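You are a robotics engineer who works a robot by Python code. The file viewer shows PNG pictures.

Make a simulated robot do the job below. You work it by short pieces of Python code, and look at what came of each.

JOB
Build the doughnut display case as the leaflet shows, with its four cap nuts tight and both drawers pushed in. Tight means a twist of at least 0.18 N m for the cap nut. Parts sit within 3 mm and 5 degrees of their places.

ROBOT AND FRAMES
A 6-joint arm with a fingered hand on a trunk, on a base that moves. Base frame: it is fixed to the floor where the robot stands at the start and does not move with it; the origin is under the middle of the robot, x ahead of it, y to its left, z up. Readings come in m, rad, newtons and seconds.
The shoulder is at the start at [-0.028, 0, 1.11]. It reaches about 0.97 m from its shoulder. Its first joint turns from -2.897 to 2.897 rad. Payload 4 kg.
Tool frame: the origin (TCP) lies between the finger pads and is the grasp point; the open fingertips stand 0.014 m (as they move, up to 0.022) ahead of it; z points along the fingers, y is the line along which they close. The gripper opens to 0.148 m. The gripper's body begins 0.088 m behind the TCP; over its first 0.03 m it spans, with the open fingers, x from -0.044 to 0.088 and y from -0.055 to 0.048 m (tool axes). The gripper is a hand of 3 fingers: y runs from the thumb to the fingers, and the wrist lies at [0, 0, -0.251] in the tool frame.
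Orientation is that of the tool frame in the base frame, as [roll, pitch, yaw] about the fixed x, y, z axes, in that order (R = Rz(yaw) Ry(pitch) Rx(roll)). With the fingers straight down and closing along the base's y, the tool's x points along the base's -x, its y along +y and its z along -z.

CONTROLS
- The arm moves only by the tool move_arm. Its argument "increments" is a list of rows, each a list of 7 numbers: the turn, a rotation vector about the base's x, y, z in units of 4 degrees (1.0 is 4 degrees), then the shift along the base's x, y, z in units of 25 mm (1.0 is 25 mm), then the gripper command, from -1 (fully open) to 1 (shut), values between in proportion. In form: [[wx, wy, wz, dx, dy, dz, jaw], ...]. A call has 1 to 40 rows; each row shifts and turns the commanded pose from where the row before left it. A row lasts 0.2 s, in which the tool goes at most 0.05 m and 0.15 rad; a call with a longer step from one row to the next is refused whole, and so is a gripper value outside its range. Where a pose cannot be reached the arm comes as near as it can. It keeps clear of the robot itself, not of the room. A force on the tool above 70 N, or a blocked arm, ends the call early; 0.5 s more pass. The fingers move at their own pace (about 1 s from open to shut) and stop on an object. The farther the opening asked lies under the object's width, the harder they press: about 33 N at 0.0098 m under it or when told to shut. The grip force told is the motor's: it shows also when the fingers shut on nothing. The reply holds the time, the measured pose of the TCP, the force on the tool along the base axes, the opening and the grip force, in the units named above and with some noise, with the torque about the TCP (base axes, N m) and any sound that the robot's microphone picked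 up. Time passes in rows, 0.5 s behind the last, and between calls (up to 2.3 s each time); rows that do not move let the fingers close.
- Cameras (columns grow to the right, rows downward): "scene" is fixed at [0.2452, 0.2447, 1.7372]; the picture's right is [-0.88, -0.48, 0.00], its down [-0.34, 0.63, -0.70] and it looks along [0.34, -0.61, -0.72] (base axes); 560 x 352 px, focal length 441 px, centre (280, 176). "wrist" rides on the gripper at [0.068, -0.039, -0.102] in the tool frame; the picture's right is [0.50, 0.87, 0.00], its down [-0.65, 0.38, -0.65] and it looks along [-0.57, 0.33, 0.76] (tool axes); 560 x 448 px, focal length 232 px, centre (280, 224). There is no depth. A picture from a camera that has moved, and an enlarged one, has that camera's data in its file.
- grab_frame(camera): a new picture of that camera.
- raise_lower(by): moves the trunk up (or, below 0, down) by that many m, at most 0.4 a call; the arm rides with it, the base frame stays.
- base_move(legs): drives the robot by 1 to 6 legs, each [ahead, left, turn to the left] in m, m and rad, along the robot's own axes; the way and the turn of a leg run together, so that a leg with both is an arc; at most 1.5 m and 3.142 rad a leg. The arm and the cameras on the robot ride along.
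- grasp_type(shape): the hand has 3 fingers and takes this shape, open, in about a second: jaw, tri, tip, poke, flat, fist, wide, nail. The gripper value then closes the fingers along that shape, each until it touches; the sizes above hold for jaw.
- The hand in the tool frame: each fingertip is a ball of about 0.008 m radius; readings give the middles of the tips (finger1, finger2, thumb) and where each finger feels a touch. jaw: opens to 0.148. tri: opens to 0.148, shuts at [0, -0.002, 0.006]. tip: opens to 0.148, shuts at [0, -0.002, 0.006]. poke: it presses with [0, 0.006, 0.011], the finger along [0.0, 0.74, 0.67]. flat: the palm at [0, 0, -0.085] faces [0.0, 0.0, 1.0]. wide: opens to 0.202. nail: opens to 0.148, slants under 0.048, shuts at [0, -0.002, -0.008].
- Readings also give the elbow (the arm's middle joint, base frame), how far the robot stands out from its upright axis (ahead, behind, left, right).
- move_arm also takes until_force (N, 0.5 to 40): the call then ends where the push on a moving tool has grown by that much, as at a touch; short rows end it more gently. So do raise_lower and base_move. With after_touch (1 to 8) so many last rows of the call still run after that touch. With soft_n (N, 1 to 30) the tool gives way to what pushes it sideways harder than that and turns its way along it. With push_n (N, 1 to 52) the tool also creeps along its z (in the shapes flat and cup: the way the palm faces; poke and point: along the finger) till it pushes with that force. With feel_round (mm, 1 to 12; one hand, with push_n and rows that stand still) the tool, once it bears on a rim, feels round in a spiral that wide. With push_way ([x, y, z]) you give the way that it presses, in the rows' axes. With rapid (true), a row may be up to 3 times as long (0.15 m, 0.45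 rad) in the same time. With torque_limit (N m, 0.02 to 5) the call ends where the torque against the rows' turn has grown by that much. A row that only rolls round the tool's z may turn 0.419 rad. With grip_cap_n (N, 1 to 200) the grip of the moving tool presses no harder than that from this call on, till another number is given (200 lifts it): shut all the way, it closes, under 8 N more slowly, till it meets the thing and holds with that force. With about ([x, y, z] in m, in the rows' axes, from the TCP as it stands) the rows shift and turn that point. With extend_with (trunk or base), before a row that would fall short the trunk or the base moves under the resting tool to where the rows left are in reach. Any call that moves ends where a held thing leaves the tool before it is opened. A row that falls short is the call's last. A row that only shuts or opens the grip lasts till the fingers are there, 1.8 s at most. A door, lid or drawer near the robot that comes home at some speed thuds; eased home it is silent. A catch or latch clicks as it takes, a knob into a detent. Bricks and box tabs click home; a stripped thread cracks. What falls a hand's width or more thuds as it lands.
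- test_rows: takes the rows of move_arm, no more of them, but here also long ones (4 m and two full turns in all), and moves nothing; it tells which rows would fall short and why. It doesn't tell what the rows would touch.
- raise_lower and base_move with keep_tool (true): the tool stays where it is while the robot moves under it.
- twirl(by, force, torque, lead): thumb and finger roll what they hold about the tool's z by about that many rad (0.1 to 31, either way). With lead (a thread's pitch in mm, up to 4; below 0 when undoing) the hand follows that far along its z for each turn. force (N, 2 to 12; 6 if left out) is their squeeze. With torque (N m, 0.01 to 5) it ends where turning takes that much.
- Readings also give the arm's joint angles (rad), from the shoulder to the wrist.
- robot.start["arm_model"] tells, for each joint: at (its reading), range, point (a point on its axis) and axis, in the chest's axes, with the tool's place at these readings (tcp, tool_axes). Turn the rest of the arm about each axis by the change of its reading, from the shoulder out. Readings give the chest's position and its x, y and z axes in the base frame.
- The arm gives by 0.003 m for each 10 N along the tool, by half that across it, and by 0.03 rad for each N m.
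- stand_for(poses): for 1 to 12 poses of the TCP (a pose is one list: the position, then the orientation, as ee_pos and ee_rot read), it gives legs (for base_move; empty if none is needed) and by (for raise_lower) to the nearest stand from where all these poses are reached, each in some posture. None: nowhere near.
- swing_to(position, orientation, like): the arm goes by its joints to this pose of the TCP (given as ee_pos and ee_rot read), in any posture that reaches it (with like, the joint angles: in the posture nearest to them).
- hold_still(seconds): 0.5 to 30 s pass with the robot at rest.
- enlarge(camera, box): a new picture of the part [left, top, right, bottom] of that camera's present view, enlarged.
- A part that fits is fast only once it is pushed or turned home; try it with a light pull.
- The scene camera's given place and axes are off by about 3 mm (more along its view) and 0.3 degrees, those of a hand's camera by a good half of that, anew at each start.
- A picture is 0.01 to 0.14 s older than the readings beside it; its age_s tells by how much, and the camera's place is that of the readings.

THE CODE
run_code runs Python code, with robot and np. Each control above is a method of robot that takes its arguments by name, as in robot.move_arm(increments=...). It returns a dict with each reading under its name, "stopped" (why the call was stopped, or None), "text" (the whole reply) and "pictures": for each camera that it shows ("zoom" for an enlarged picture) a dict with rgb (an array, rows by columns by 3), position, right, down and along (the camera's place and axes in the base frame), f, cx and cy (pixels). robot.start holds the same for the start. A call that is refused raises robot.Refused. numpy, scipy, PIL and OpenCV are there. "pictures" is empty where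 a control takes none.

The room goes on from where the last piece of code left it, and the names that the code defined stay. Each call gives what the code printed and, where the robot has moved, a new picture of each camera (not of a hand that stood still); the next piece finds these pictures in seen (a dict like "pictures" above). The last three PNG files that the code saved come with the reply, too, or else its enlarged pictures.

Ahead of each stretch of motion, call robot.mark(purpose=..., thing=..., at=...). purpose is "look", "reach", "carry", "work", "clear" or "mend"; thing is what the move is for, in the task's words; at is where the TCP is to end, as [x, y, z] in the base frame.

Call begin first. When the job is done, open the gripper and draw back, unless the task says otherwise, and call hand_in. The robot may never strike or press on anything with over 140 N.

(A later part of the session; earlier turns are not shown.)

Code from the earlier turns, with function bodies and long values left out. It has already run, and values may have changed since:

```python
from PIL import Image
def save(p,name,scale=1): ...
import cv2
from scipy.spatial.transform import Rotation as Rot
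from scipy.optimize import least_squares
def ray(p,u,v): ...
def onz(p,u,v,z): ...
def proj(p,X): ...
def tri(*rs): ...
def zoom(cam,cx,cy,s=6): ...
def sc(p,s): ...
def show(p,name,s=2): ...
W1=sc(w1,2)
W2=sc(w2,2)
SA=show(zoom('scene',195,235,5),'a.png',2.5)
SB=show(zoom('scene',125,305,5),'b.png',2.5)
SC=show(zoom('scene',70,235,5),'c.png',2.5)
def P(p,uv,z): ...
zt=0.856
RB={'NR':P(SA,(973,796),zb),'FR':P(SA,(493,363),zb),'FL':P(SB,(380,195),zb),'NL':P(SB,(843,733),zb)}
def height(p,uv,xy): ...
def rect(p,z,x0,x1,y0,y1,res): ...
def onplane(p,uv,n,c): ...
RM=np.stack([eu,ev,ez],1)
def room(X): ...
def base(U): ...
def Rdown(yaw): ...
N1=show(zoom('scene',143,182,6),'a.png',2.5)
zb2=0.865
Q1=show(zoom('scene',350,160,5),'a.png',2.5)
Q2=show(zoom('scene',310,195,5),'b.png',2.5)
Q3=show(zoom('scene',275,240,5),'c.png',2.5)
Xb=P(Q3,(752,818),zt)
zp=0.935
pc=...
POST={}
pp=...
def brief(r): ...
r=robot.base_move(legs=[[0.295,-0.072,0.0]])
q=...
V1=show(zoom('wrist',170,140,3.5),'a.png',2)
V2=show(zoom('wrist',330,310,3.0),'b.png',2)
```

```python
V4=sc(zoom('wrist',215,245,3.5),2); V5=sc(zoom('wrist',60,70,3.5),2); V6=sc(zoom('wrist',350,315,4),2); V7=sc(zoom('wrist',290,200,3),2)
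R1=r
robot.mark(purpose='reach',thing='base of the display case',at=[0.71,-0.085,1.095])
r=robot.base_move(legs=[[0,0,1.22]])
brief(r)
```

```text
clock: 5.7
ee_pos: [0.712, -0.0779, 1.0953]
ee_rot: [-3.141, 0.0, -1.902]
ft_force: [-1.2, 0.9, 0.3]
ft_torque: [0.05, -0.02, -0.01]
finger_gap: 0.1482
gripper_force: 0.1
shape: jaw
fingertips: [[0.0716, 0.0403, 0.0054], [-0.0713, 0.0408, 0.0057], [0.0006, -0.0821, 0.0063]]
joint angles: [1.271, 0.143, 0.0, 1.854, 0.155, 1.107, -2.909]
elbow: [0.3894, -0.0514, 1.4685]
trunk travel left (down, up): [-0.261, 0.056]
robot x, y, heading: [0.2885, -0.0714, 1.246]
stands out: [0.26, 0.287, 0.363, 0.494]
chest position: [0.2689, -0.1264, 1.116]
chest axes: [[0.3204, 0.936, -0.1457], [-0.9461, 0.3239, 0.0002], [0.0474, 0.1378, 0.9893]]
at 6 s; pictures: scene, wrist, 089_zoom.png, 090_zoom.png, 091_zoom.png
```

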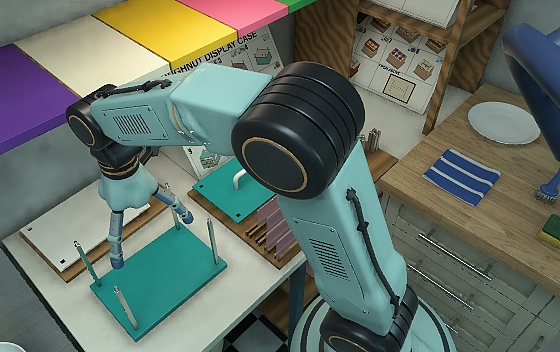

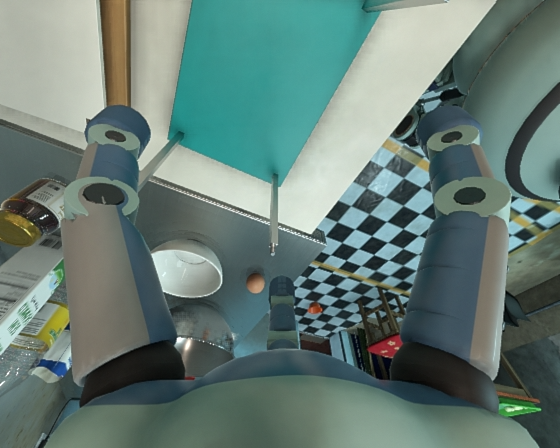

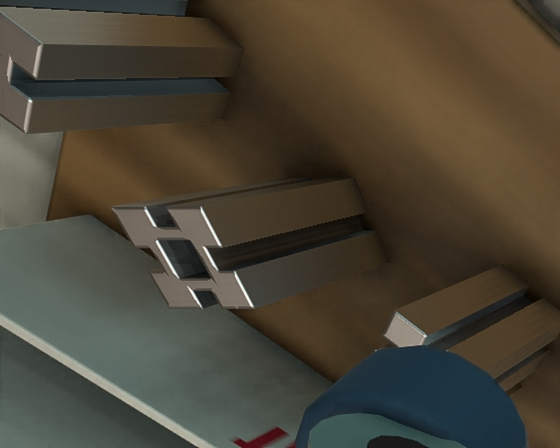

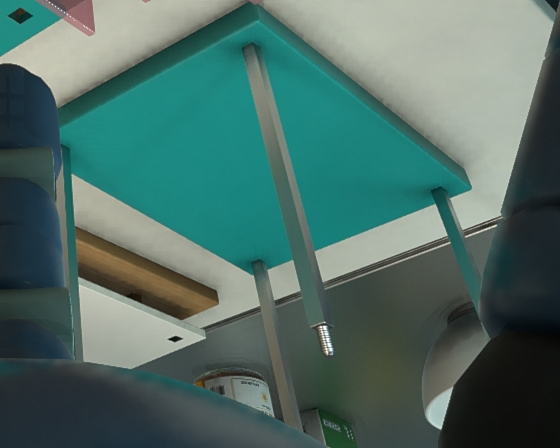

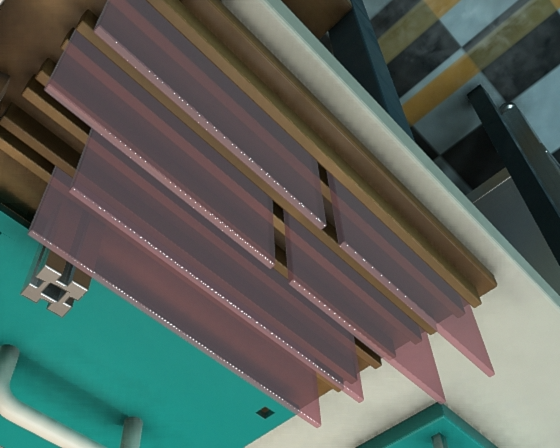

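```python
def Rof(r): return Rot.from_euler('xyz',r['ee_rot']).as_matrix()
def draw(p,pts,col=(255,0,0),rad=3,lines=None):
    im=p['rgb'].copy() if not isinstance(p,tuple) else None
    for X in np.atleast_2d(pts):
        u=proj(p,X); cv2.circle(im,(int(round((u[0]-.5)*16)),int(round((u[1]-.5)*16))),rad*16,col,1,cv2.LINE_AA,4)
    q=dict(p);q['rgb']=im; return q
R2=r
Rt=Rof(r); t=np.array(r['ee_pos'])
pts=[t+Rt@np.array(f) for f in r['fingertips']]+[t+Rt@[0,0,-d] for d in (0.088,0.136,0.18,0.251)]
C1=sc(zoom('scene',130,130,3.2),2.5); Image.fromarray(draw(C1,pts)['rgb']).save('a.png')
print('mm/px at wrist',1000*((pts[-1]-C1['position'])@C1['along'])/C1['f'])
C2=sc(zoom('scene',150,245,4.5),2.5); Image.fromarray(draw(C2,pts)['rgb']).save('b.png')
C3=sc(zoom('wrist',230,190,3.5),2)
rp=[np.array([*RB[k][:2],z]) for k in RB for z in (0.8705,1.022,1.034)]
Image.fromarray(draw(C3,rp)['rgb']).save('c.png')
```

```text
mm/px at wrist 0.17953970876922745
at 6 s; pictures: a.png, b.png, c.png
```

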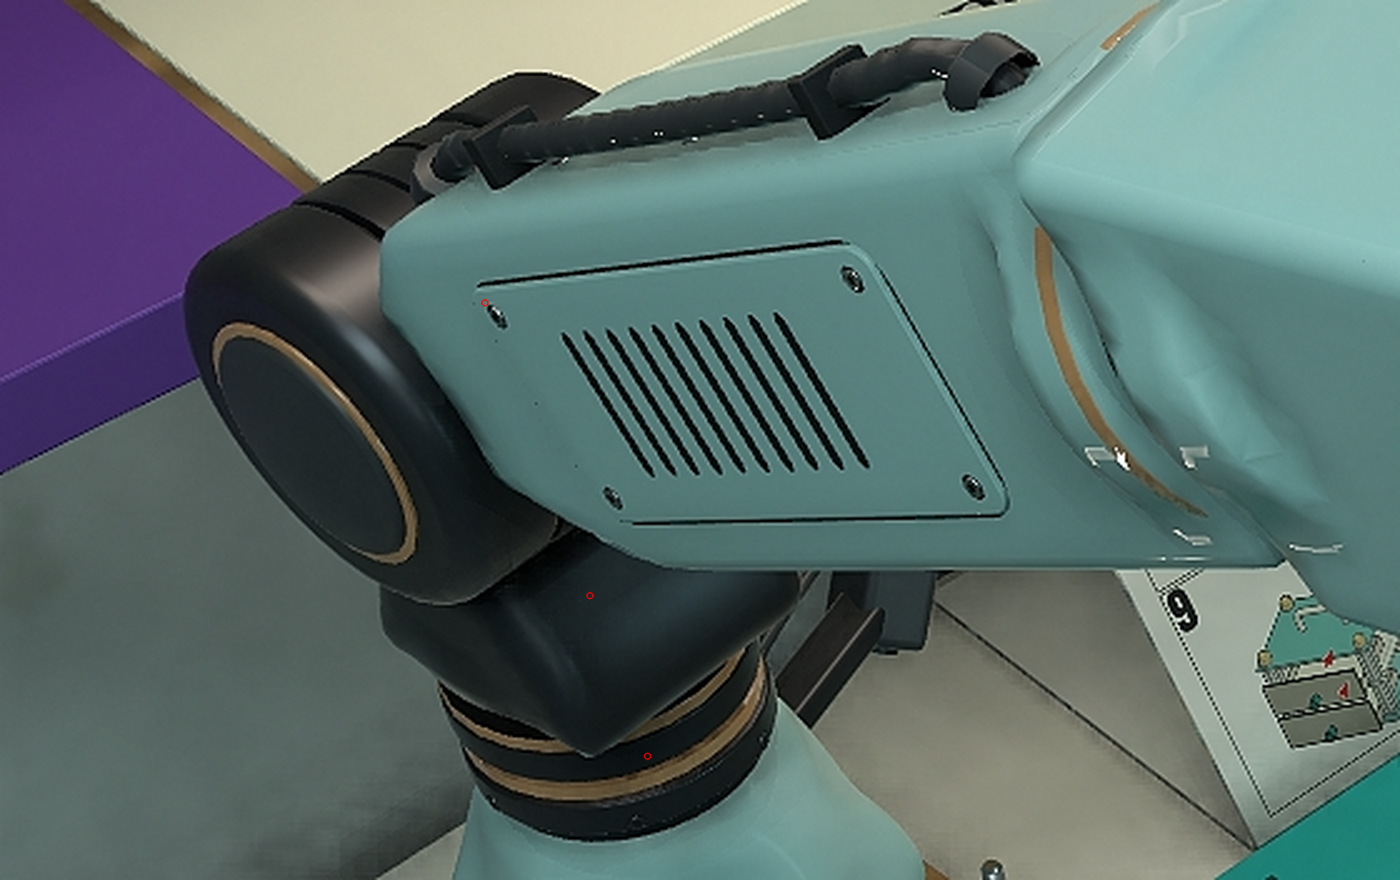

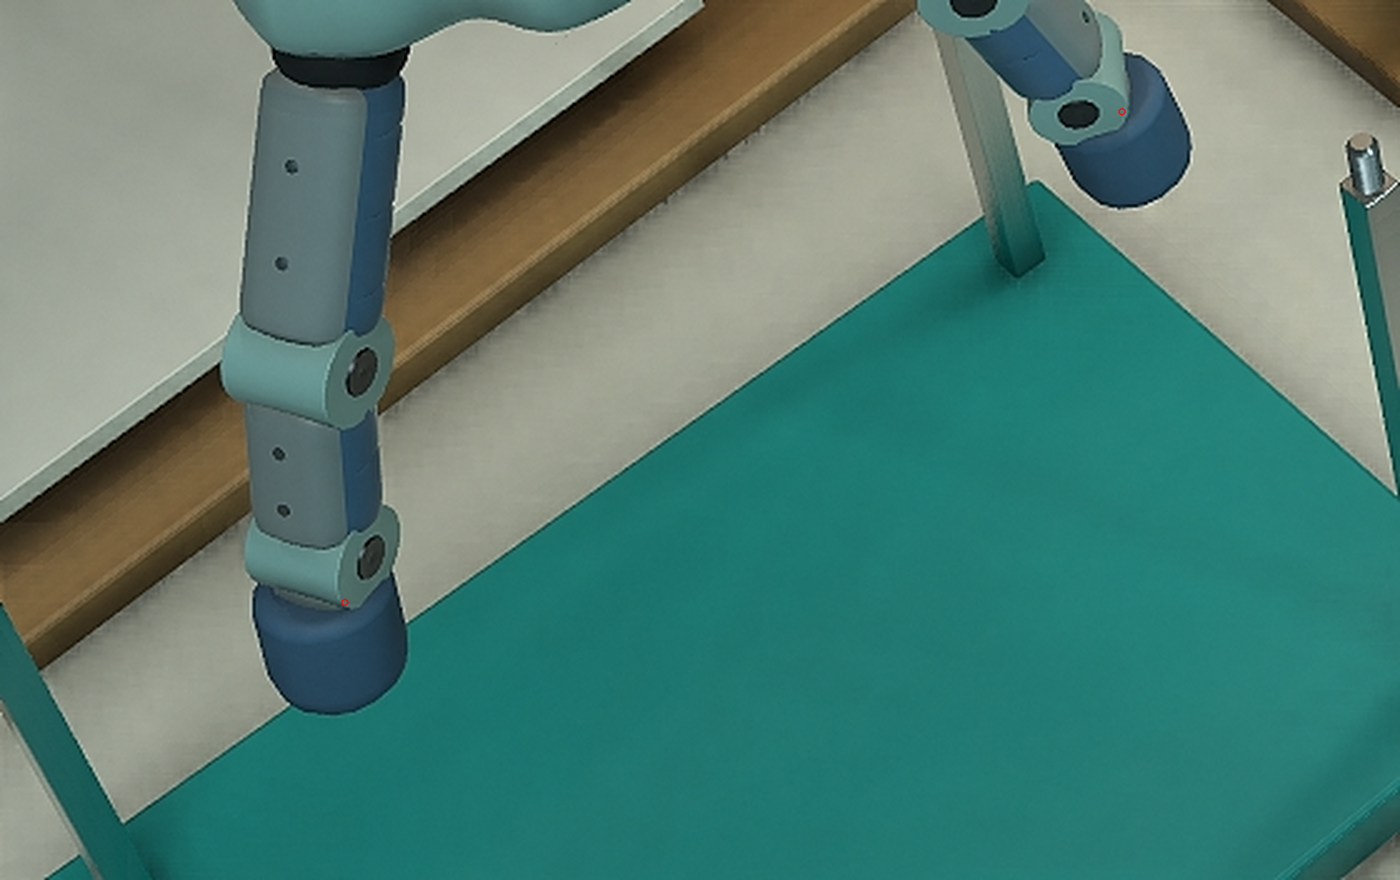

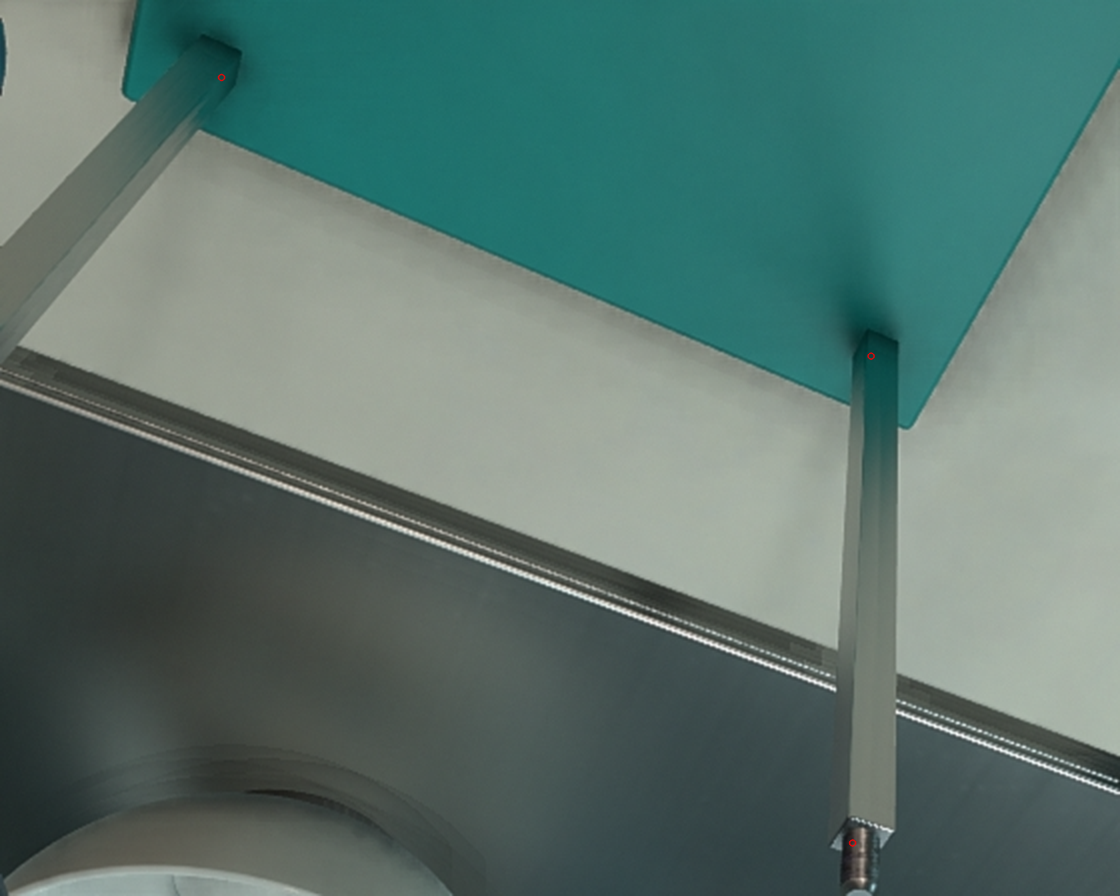

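```python
CAL={'scene':np.zeros(6),'wrist':np.zeros(6)}
def camkind(p): return 'scene' if abs(p['position'][2]-1.7372)<1e-3 and abs(p['position'][0]-0.2452)<1e-3 else 'wrist'
def corr(p,cal=None):
    if p.get('corr'): p={**p,**p['nom']}
    c=(cal or CAL)[camkind(p)]
    Rn=np.stack([p['right'],p['down'],p['along']],1); Rn=Rot.from_matrix(Rn).as_matrix()
    Rc=Rn@Rot.from_rotvec(c[3:]).as_matrix()
    q=dict(p); q['nom']={k:p[k] for k in ('position','right','down','along')}; q['corr']=True
    q['position']=p['position']+Rn@c[:3]; q['right'],q['down'],q['along']=Rc.T
    return q
OBS={
'A++':[(Q1,718,562),(V1,744,359)],'A+-':[(Q1,787,505),(V1,606,243)],'A--':[(Q1,880,557),(V1,693,115)],'A-+':[(Q1,813,619),(V1,832,243)],
'B++':[(Q1,507,437),(V1,571,594)],'B+-':[(Q1,577,381),(V1,439,499)],'B--':[(Q1,665,434),(V1,507,394)],'B-+':[(Q1,597,490),(V1,641,498)],
'C++':[(Q1,328,441),(V1,641,786)],'C+-':[(Q1,371,374),(V1,510,734)],'C--':[(Q1,473,404),(V1,529,629)],'C-+':[(Q1,432,476),(V1,667,686)],
'lidNL':[(Q3,241,130),(V2,290,165)],'shNL':[(SC,610,771),(V2,521,650)],'shFR':[(N1,152,401),(V2,28,622),(W2,523,839)],
'shNR':[(N1,658,794),(W2,684,746),(W1,47,591)],'lidFL':[(W2,429,579),(V2,29,333)],'NRtip':[(SA,872,236),(V2,753,672)],
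'NLsh':[(SB,603,257),(C3,861,836)],'NLsh--':[(SB,640,256),(C3,895,831)],
'NLfoot--':[(SB,876,732),(C3,898,341)],'FLfoot--':[(SB,412,195),(C3,241,50)],
'S4l':[(Q3,721,470),(V2,745,90),(W2,972,446)],'L1l':[(Q2,41,638),(V2,398,191),(W2,675,519)],'L2l':[(Q2,163,727),(V2,484,141),(W2,737,483)],
'S3rr':[(Q2,1073,169),(V1,854,553)],'S4rr':[(Q2,1199,247),(V1,973,412)],'shNRc':[(N1,805,784),(W1,29,561),(W2,672,722)],
}
def bundle(OBS):
    names=list(OBS); X0=np.array([tri(*[ray(corr(p),u,v) for p,u,v in OBS[n]])[0] for n in names])
    def f(x):
        cal={'scene':x[:6],'wrist':x[6:12]}; X=x[12:].reshape(-1,3); cache={}
        res=[x[:3]/0.003,x[3:6]/0.005,x[6:9]/0.0016,x[9:12]/0.003]
        for n,Xi in zip(names,X):
            for p,u,v in OBS[n]:
                if id(p) not in cache: cache[id(p)]=corr(p,cal)
                res.append((proj(cache[id(p)],Xi)-[u,v])/1.5)
        return np.concatenate(res)
    s=least_squares(f,np.concatenate([CAL['scene'],CAL['wrist'],X0.ravel()]),loss='soft_l1',x_scale=0.001)
    return s,names
s,names=bundle(OBS)
print(s.x[:12]*1000, 'rms',np.sqrt(np.mean(s.fun[12:]**2))*1.5, 'max',np.abs(s.fun[12:]).max()*1.5)
cov=np.linalg.inv(s.jac.T@s.jac); print('sd',np.sqrt(np.diag(cov))[:15]*1000)
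for n,X in zip(names,s.x[12:].reshape(-1,3)): print(n,room(X))
CAL['scene']=s.x[:6].copy();CAL['wrist']=s.x[6:12].copy()
```

```text
[ 1.1582  2.1556  0.5906  5.2258  0.087   1.7473 -0.7925  0.5866 -0.139   0.1604  1.9402 -2.223 ] rms 0.6225634235439264 max 2.7579389383684543
sd [2.1867 2.4504 1.9734 2.1229 1.9845 1.9532 1.3638 1.5301 1.3981 1.8484 1.967  1.3357 1.5943 0.993  2.071 ]
A++ [ 0.5964 -0.409   0.939 ]
A+- [ 0.5964 -0.4325  0.9388]
A-- [ 0.5721 -0.4321  0.94  ]
A-+ [ 0.5724 -0.4088  0.9393]
B++ [ 0.6515 -0.4088  0.9386]
B+- [ 0.6513 -0.4323  0.9389]
B-- [ 0.6279 -0.4325  0.9384]
B-+ [ 0.6278 -0.409   0.9387]
C++ [ 0.677  -0.3809  0.9396]
C+- [ 0.684  -0.4033  0.9394]
C-- [ 0.6622 -0.4108  0.9395]
C-+ [ 0.6551 -0.3882  0.9392]
lidNL [ 0.7293 -0.133   0.8875]
shNL [0.9145 0.2331 0.8908]
shFR [1.0724 0.0278 0.8911]
shNR [0.9288 0.0181 0.8914]
lidFL [ 0.8707 -0.1338  0.889 ]
NRtip [ 0.6685 -0.0097  1.0359]
NLsh [0.6684 0.2057 1.0243]
NLsh-- [0.6644 0.202  1.0247]
NLfoot-- [0.665  0.2022 0.8734]
FLfoot-- [0.8094 0.2022 0.8726]
S4l [ 0.577  -0.1127  0.9388]
L1l [ 0.6731 -0.1466  0.9384]
L2l [ 0.6409 -0.1469  0.939 ]
S3rr [ 0.6108 -0.3789  0.9387]
S4rr [ 0.5782 -0.3789  0.9382]
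shNRc [ 0.9125 -0.      0.8914]
at 6 s; pictures: none, as the robot has not moved
```

```python
from scipy.spatial.transform import Slerp
D=np.radians
def RT(psi,tv=0,tu=0):
    """tool orientation in room axes: down, tool y at azimuth psi (deg); tv>0 tips toward robot, tv<0 points ahead; tu about u"""
    a=D(psi); y=np.array([np.cos(a),np.sin(a),0]); z=np.array([0,0,-1.]); x=np.cross(y,z)
    return Rot.from_rotvec([D(tu),D(tv),0]).as_matrix()@np.stack([x,y,z],1)
def jawof(gap): return float(np.clip(1-gap/0.074,-1,1))
class St: pass
st=St()
def meas(r): return room(np.array(r['ee_pos'])), RM.T@Rof(r)
def sync(r,jaw=None):
    st.p,st.R=meas(r); st.r=r
    if jaw is not None: st.j=jaw
sync(r,-1.0)
def plan(wps,v=0.035,w=0.12,blend=0.03,ease=2,start=None):
    """wps: list of (p,R,jaw) (None keeps). returns list of poses, one for each row"""
    p,R,j=start or (st.p,st.R,st.j); K=[(np.array(p),R,j)]
    for a,b,c in wps:
        p=p if a is None else np.array(a,float); R=R if b is None else b; j=j if c is None else c; K.append((p,R,j))
    n=len(K)-1
    L=np.array([max(np.linalg.norm(K[i+1][0]-K[i][0]),Rot.from_matrix(K[i+1][1]@K[i][1].T).magnitude()*v/w,1e-6) for i in range(n)])
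    S=np.r_[0,np.cumsum(L)]
    def lin(s):
        i=int(np.clip(np.searchsorted(S,s)-1,0,n-1)); t=(s-S[i])/L[i]
        rv=Rot.from_matrix(K[i+1][1]@K[i][1].T).as_rotvec()
        return K[i][0]+(K[i+1][0]-K[i][0])*t,Rot.from_rotvec(rv*t).as_matrix()@K[i][1],K[i][2]+(K[i+1][2]-K[i][2])*t
    bl=blend if np.ndim(blend) else [blend]*(n-1)
    def at(s):
        for i in range(1,n):
            b=min(bl[i-1],L[i-1]/2,L[i]/2)
            if b>0 and abs(s-S[i])<b:
                t=(s-S[i]+b)/(2*b); A=lin(S[i]-b+t*b); B=lin(S[i]+t*b)
                rv=Rot.from_matrix(B[1]@A[1].T).as_rotvec()
                return A[0]+(B[0]-A[0])*t,Rot.from_rotvec(rv*t).as_matrix()@A[1],A[2]+(B[2]-A[2])*t
        return lin(s)
    for N in range(1,200):
        sp=np.array([min(1,(k+1)/(ease+1),(N-k)/(ease+1)) for k in range(N)])
        if sp.sum()*v>=S[-1]: break
    ss=np.cumsum(sp)/sp.sum()*S[-1]
    return [at(s) for s in ss]
def torows(poses,start=None):
    p,R=(start or (st.p,st.R))[:2]; rows=[]
    for a,b,c in poses:
        rv=RM@Rot.from_matrix(b@R.T).as_rotvec()/D(4); d=RM@(a-p)/0.025
        rows.append([*map(float,rv),*map(float,d),float(np.clip(c,-1,1))]); p,R=a,b
    return rows
def report(r,tag=''):
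    p,R=meas(r); e=Rot.from_matrix(R@st.R.T).as_rotvec()
    print(tag,'t',r['clock'],'stop',r['stopped'],'| pos',p,'err mm',np.round((p-st.p)*1000,1),'rot err deg',np.round(np.degrees(e),2),'| F',np.round(room(r['ft_force']),1),'T',np.round(room(r['ft_torque']),2),'| gap',r['finger_gap'],'grip',r['gripper_force'])
    known=('clock','ee_pos','ee_rot','ft_force','ft_torque','finger_gap','gripper_force','shape','fingertips','joint angles','elbow','trunk travel','robot x','stands out','chest')
    ex=[l for l in r['text'].split('\n') if not l.startswith(known)]
    if ex: print('    ',' / '.join(ex))
def run(poses,tag='',**kw):
    r=robot.move_arm(increments=torows(poses),**kw)
    st.p,st.R,st.j=poses[-1]; st.r=r; report(r,tag)
    if r['stopped']: sync(r)
    return r
def mark(purpose,thing,at): robot.mark(purpose=purpose,thing=thing,at=[float(x) for x in base(at)])
# arm model
AM=robot.start['arm_model']; q0=np.array(AM['at']); AP=np.array(AM['point']); AA=np.array(AM['axis']); AR=np.array(AM['range'])
def fk(q):
    R=np.eye(3);t=np.zeros(3);pts=[];axs=[]
    for i in range(7):
        pts.append(R@AP[i]+t);axs.append(R@AA[i])
        if i==2: continue
        Ri=Rot.from_rotvec(AA[i]/np.linalg.norm(AA[i])*(q[i]-q0[i])).as_matrix()
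        t=t+R@(AP[i]-Ri@AP[i]);R=R@Ri
    return R@np.array(AM['tcp'])+t,R@np.array(AM['tool_axes']).T,np.array(pts),np.array(axs)
def chest(r=None):
    r=r or st.r; return room(np.array(r['chest position'])),RM.T@np.array(r['chest axes']).T
def ik(p,R,q,ch=None):
    c,C=ch or chest(); pl=C.T@(p-c); Rl=C.T@R; q=np.array(q,float)
    for it in range(60):
        P_,R_,pts,axs=fk(q); e=np.r_[pl-P_,Rot.from_matrix(Rl@R_.T).as_rotvec()*0.3]
        if np.linalg.norm(e)<2e-5: break
        J=np.vstack([np.cross(axs,P_-pts).T,axs.T*0.3])
        dq=J.T@np.linalg.solve(J@J.T+1e-5*np.eye(6),e); dq*=min(1,0.3/np.abs(dq).max()); q=np.clip(q+dq,AR[:,0],AR[:,1])
    return q,np.linalg.norm(e)
WS=dict(u=0.821,z0=1.276,z1=1.302,wall=1.105)
def wsclear(q,ch=None):
    c,C=ch or chest(); P_,R_,pts,axs=fk(q); W=C@pts[5]+c; a6=C@axs[5]; E=C@pts[4]+c; T=C@P_+c; Rt=C@R_
    def d(X): return np.hypot(max(WS['u']-X[0],0),max(WS['z0']-X[2],X[2]-WS['z1'],0))
    m=[d(W+a6*s)-0.034 for s in (-0.025,0,0.025)]+[d(W+(E-W)*s)-0.04 for s in np.linspace(0.15,1,8)]
    m+=[d(T-Rt[:,2]*s)-0.037 for s in np.linspace(0.14,0.23,5)]+[d(T-Rt[:,2]*0.11)-0.05,d(T+Rt@[0.068,-0.039,-0.12])-0.03]
    return min(m)
def check(poses,ch=None,q=None,quiet=False):
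    q=np.array(st.r['joint angles'] if q is None else q); worst=0;cl=9;Q=[]
    for p,R,j in poses:
        q,e=ik(p,R,q,ch); worst=max(worst,e); cl=min(cl,wsclear(q,ch)); Q.append(q)
    Q=np.array(Q)
    if not quiet: print('rows',len(poses),'ik err',round(worst,4),'wall shelf clear',round(cl,3),'q end',np.round(q,2),'margin',np.round(np.minimum(Q-AR[:,0],AR[:,1]-Q).min(0),2))
    return worst,cl,q
P_,R_,_,_=fk(r['joint angles']); c,C=chest(); print('fk check',C@P_+c-st.p,np.degrees(Rot.from_matrix(C@R_@st.R.T).as_rotvec()))
def tipsloc(gap):
    rr=gap/2+0.008; return np.array([[.866*rr,.5*rr,.006],[-.866*rr,.5*rr,.006],[0,-rr,.006]])
Rp=RT(120,12); tl=tipsloc(0.094); mid=Rp@(tl[1]+tl[2])/2
Ppull=np.array([0.846,0.116,0.8715])-mid
print(Ppull,(Rp@tl.T).T+Ppull)
path=plan([([0.735,0.112,0.965],RT(128,2),jawof(0.094)),(Ppull+[0,0,0.04],Rp,None)],blend=0.04)
check(path); print(robot.test_rows(increments=torows(path))['text'])
```

```text
fk check [-0.001   0.0005  0.0016] [-0.0733  0.0864  0.0903]
[0.8203 0.116  0.8831] [[0.7653 0.116  0.8887]
 [0.846  0.1636 0.8715]
 [0.846  0.0684 0.8715]]
rows 12 ik err 0.0 wall shelf clear 0.017 q end [ 1.28  0.76  0.    1.41  0.2   1.14 -1.99] margin [1.58 1.3  0.   0.66 2.66 0.86 0.13]
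every row is in reach
fingertips at the last pose, as now bent (base frame): [[0.743, -0.079, 0.935], [0.878, -0.042, 0.909], [0.841, -0.179, 0.909]]
at 6 s; pictures: scene, wrist
```

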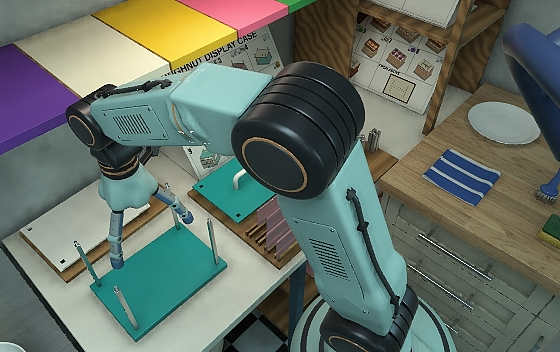

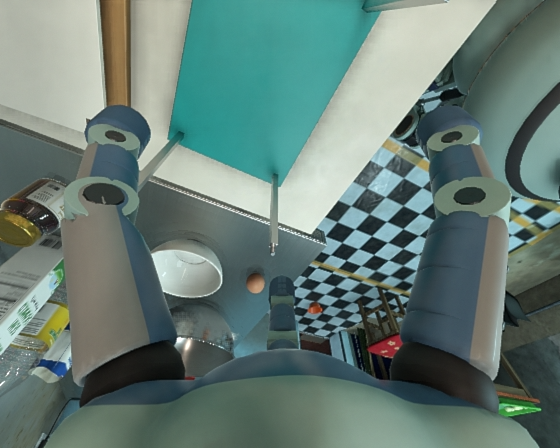

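```python
path=plan([([0.725,0.112,0.925],RT(124,2),jawof(0.094)),(Ppull+[0,0,0.02],Rp,None)],blend=0.035)
q=np.array(st.r['joint angles'])
for p,R,j in path:
    q,e=ik(p,R,q); print(np.round(p,3),round(wsclear(q),3))
```

```text
[0.709 0.109 1.088] 0.075
[0.71  0.109 1.074] 0.073
[0.712 0.11  1.053] 0.069
[0.714 0.11  1.032] 0.066
[0.716 0.111 1.01 ] 0.064
[0.719 0.111 0.989] 0.066
[0.721 0.111 0.968] 0.073
[0.723 0.112 0.947] 0.084
[0.732 0.112 0.929] 0.082
[0.756 0.113 0.918] 0.065
[0.788 0.115 0.91 ] 0.042
[0.81  0.116 0.906] 0.032
[0.82  0.116 0.903] 0.027
at 6 s; pictures: none, as the robot has not moved
```

```python
Rp=RT(120,9); gp=0.11; tl=tipsloc(gp); mid=Rp@(tl[1]+tl[2])/2
Ppull=np.array([0.845,0.114,0.8715])-mid
path=plan([([0.725,0.112,0.925],RT(124,2),jawof(gp)),(Ppull+[0,0,0.018],Rp,None)],blend=0.035)
check(path)
mark('reach','base of the display case',Ppull)
r=run(path); print(r['fingertips'],r['joint angles'],r['chest position'])
p,R=meas(r); print((R@np.array(r['fingertips']).T).T+p)
```

```text
rows 13 ik err 0.0 wall shelf clear 0.035 q end [ 1.27  0.74  0.    1.51  0.21  1.01 -2.  ] margin [1.59 1.32 0.   0.6  2.65 0.92 0.13]
 t 8.9 stop None | pos [0.8128 0.1126 0.9002] err mm [-2.1 -1.4 -0.2] rot err deg [-0.12 -0.06  0.16] | F [ 0.6 -0.5  0.1] T [-0.    0.05  0.01] | gap 0.1089 grip 0.0
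     joints allow a turn about the tool's z of: [4.887, -0.873]
[[0.0552, 0.0318, 0.0064], [-0.0542, 0.0321, 0.0061], [-0.0001, -0.0639, 0.0061]] [1.271, 0.738, 0.0, 1.517, 0.202, 1.007, -1.998] [0.2685, -0.1263, 1.116]
[[0.7488 0.1124 0.9038]
 [0.8422 0.1675 0.8893]
 [0.8436 0.0574 0.8893]]
at 9 s; pictures: scene, wrist
```

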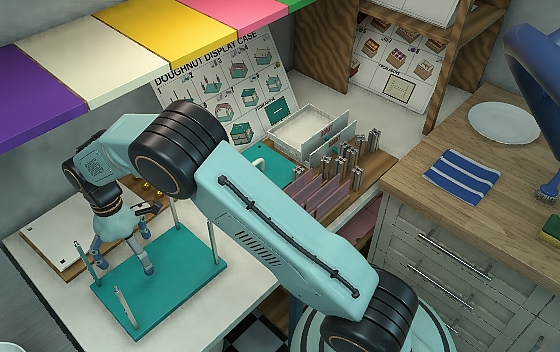

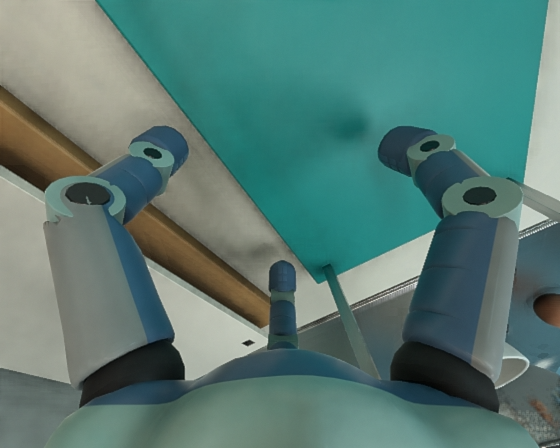

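```python
E1=show(zoom('wrist',290,300,4.5),'a.png',2)
E2=show(zoom('wrist',90,170,3),'b.png',2)
E3=show(zoom('scene',115,245,5),'c.png',2.5)
```

```text
at 9 s; pictures: a.png, b.png, c.png
```

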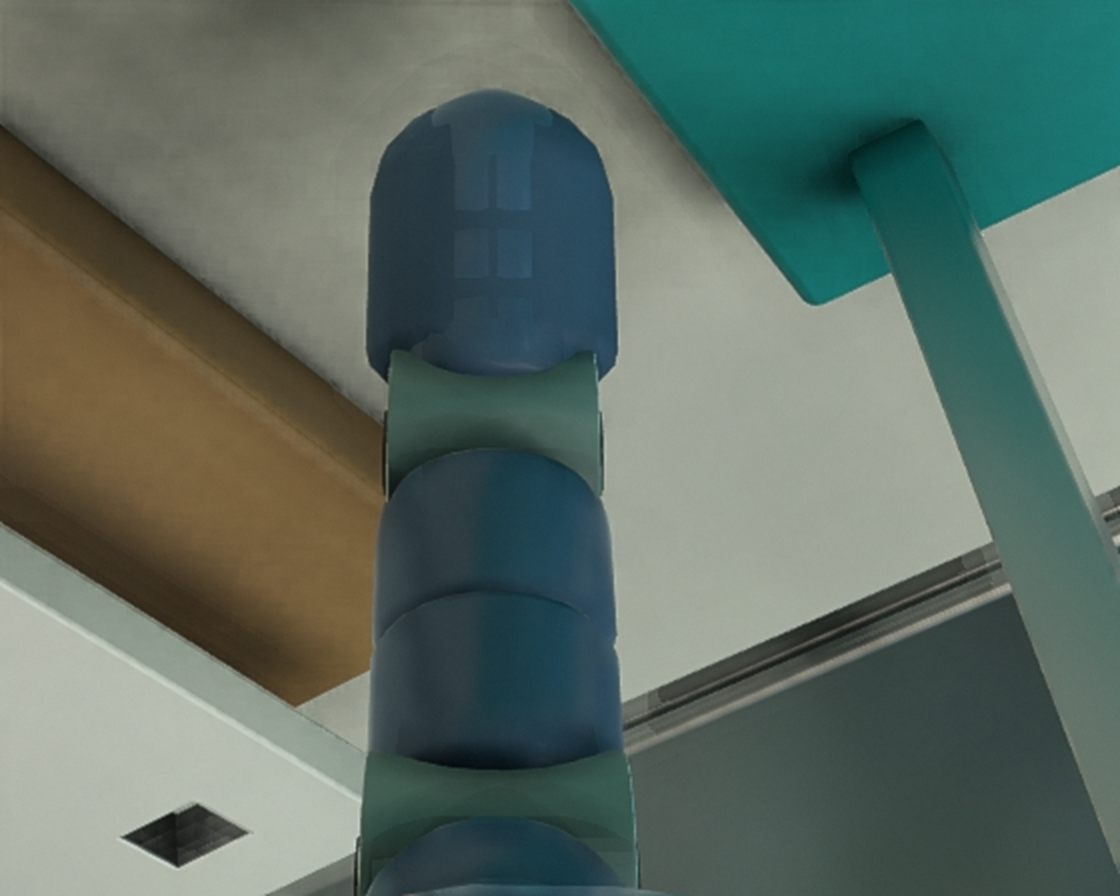

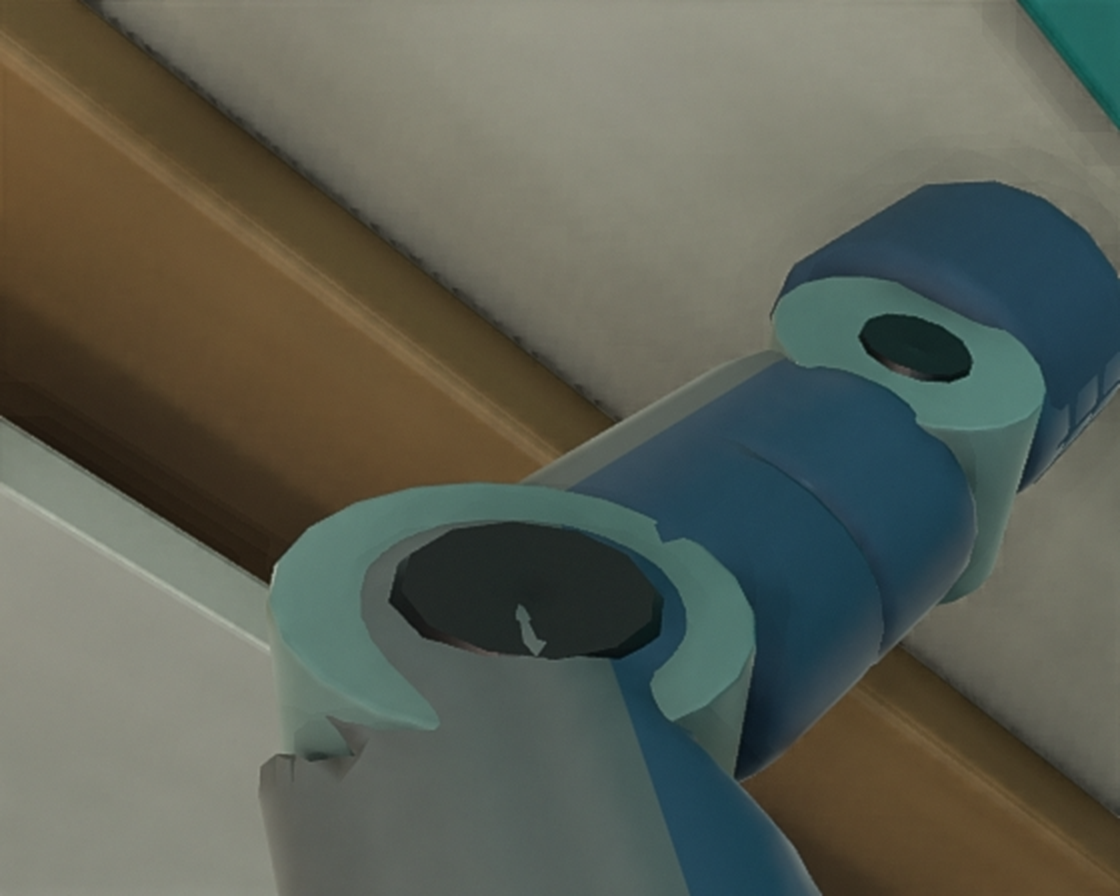

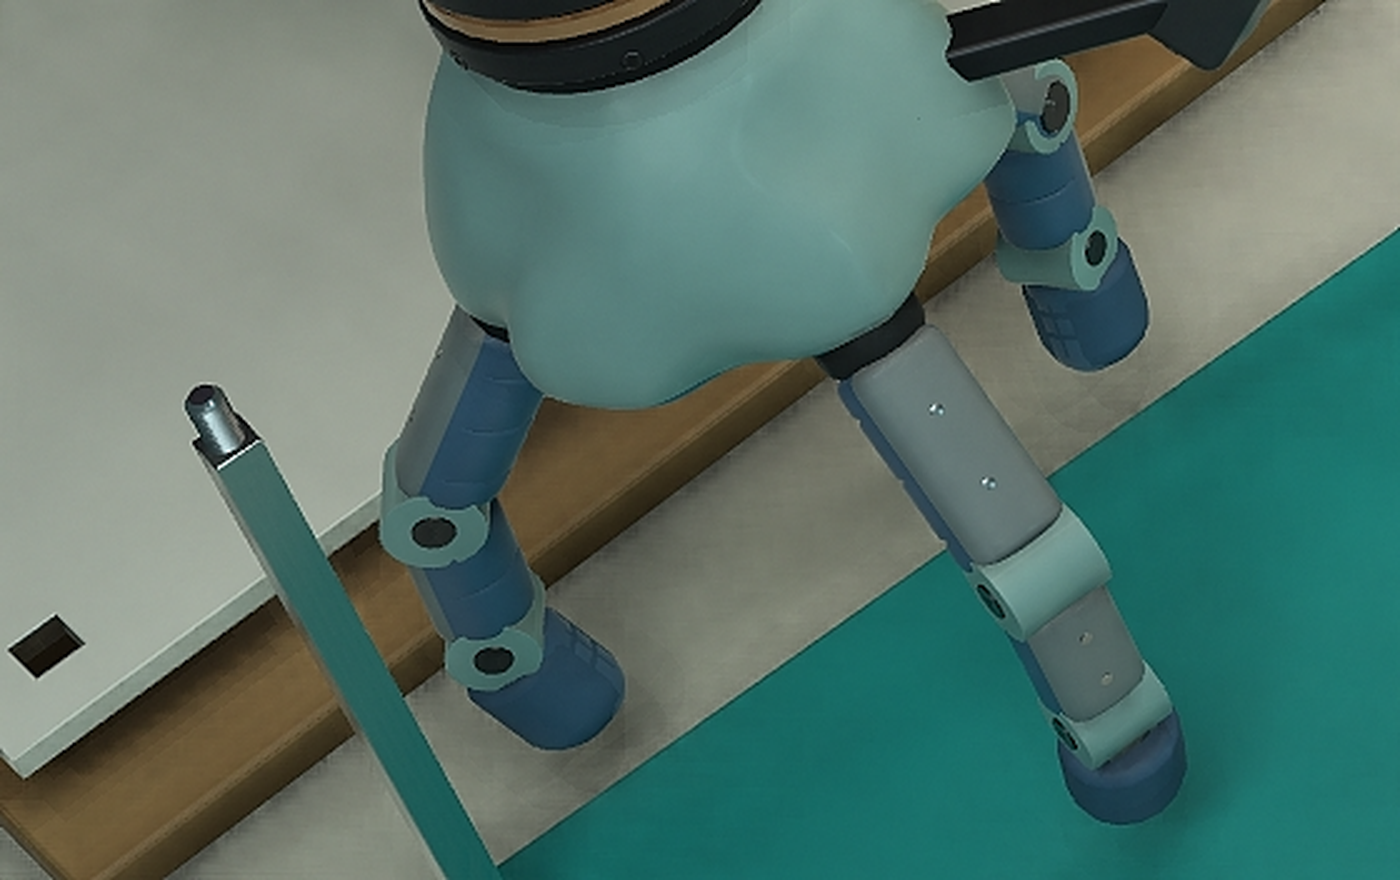

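```python
OBS['shNL'].append((E1,186.5,835)); OBS['FLfoot--'].append((E1,920,118))
s,names=bundle(OBS)
print(s.x[:12]*1000, 'rms',np.sqrt(np.mean(s.fun[12:]**2))*1.5, 'max',np.abs(s.fun[12:]).max()*1.5)
for n,X in zip(names,s.x[12:].reshape(-1,3)):
    if n[0] not in 'BC': print(n,room(X))
CAL['scene']=s.x[:6].copy();CAL['wrist']=s.x[6:12].copy()
cE1=corr(E1); print(room(P(cE1,(851,155),0.873)),room(P(cE1,(920,118),0.873)))
print(tri(ray(corr(SA),1100,795),ray(corr(W1),499,199)),tri(ray(corr(SA),1106,838),ray(corr(W1),502,151)))
```

```text
[ 1.6681  2.1627  2.1279  5.6627  0.9833  5.5686 -0.1386 -0.9633 -0.4197 -2.5006  0.3204 -0.7572] rms 0.6791213288874781 max 2.8103057611436952
A++ [ 0.595  -0.4093  0.9394]
A+- [ 0.5949 -0.4327  0.9393]
A-- [ 0.5707 -0.4323  0.9404]
A-+ [ 0.5711 -0.4091  0.9396]
lidNL [ 0.7286 -0.1342  0.8885]
shNL [0.9144 0.2306 0.893 ]
shFR [1.0711 0.0253 0.8933]
shNR [0.928  0.016  0.8932]
lidFL [ 0.8684 -0.1361  0.891 ]
NRtip [ 0.668  -0.0111  1.0366]
NLsh [0.669  0.2038 1.0249]
NLsh-- [0.665  0.2001 1.0253]
NLfoot-- [0.6655 0.2006 0.875 ]
FLfoot-- [0.8091 0.2001 0.8749]
S4l [ 0.5767 -0.1137  0.9393]
L1l [ 0.6724 -0.1478  0.9392]
L2l [ 0.6404 -0.148   0.9397]
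S3rr [ 0.6095 -0.3794  0.9391]
S4rr [ 0.577  -0.3793  0.9386]
shNRc [ 0.9118 -0.002   0.8931]
[0.817  0.2028 0.873 ] [0.8094 0.2024 0.873 ]
(array([ 0.6227, -0.1946,  0.8745]), [3.165704639610223e-05, 3.165704639613549e-05]) (array([ 0.623 , -0.1947,  0.86  ]), [2.5270901906328884e-05, 2.5270901906061137e-05])
at 9 s; pictures: none, as the robot has not moved
```

```python
mark('work','base of the display case',Ppull+[-0.052,0,0])
path=plan([(Ppull,None,None),(Ppull+[-0.03,0,0],None,None)],v=0.008,blend=0.004,ease=1)
r=run(path,until_force=18); print(r['text'].split('fingertips')[1].split('\n')[0])
Z=show(corr(zoom('scene',160,280,3)),'a.png',2)
```

```text
t 11.4 stop None | pos [0.7881 0.112  0.8827] err mm [ 3.2 -2.   0.3] rot err deg [-0.03 -0.34  0.28] | F [ 6.3 -0.2 -2.7] T [ 0.03 -0.01 -0.02] | gap 0.1106 grip 0.1
     touch: [-, [-0.0504, 0.0344, 0.0072], [0.005, -0.0592, 0.0062]] / joints allow a turn about the tool's z of: [4.887, -0.873]
: [[0.0552, 0.0318, 0.0064], [-0.0542, 0.0321, 0.0061], [0.0002, -0.0627, 0.0047]]
at 11 s; pictures: scene, wrist, a.png
```

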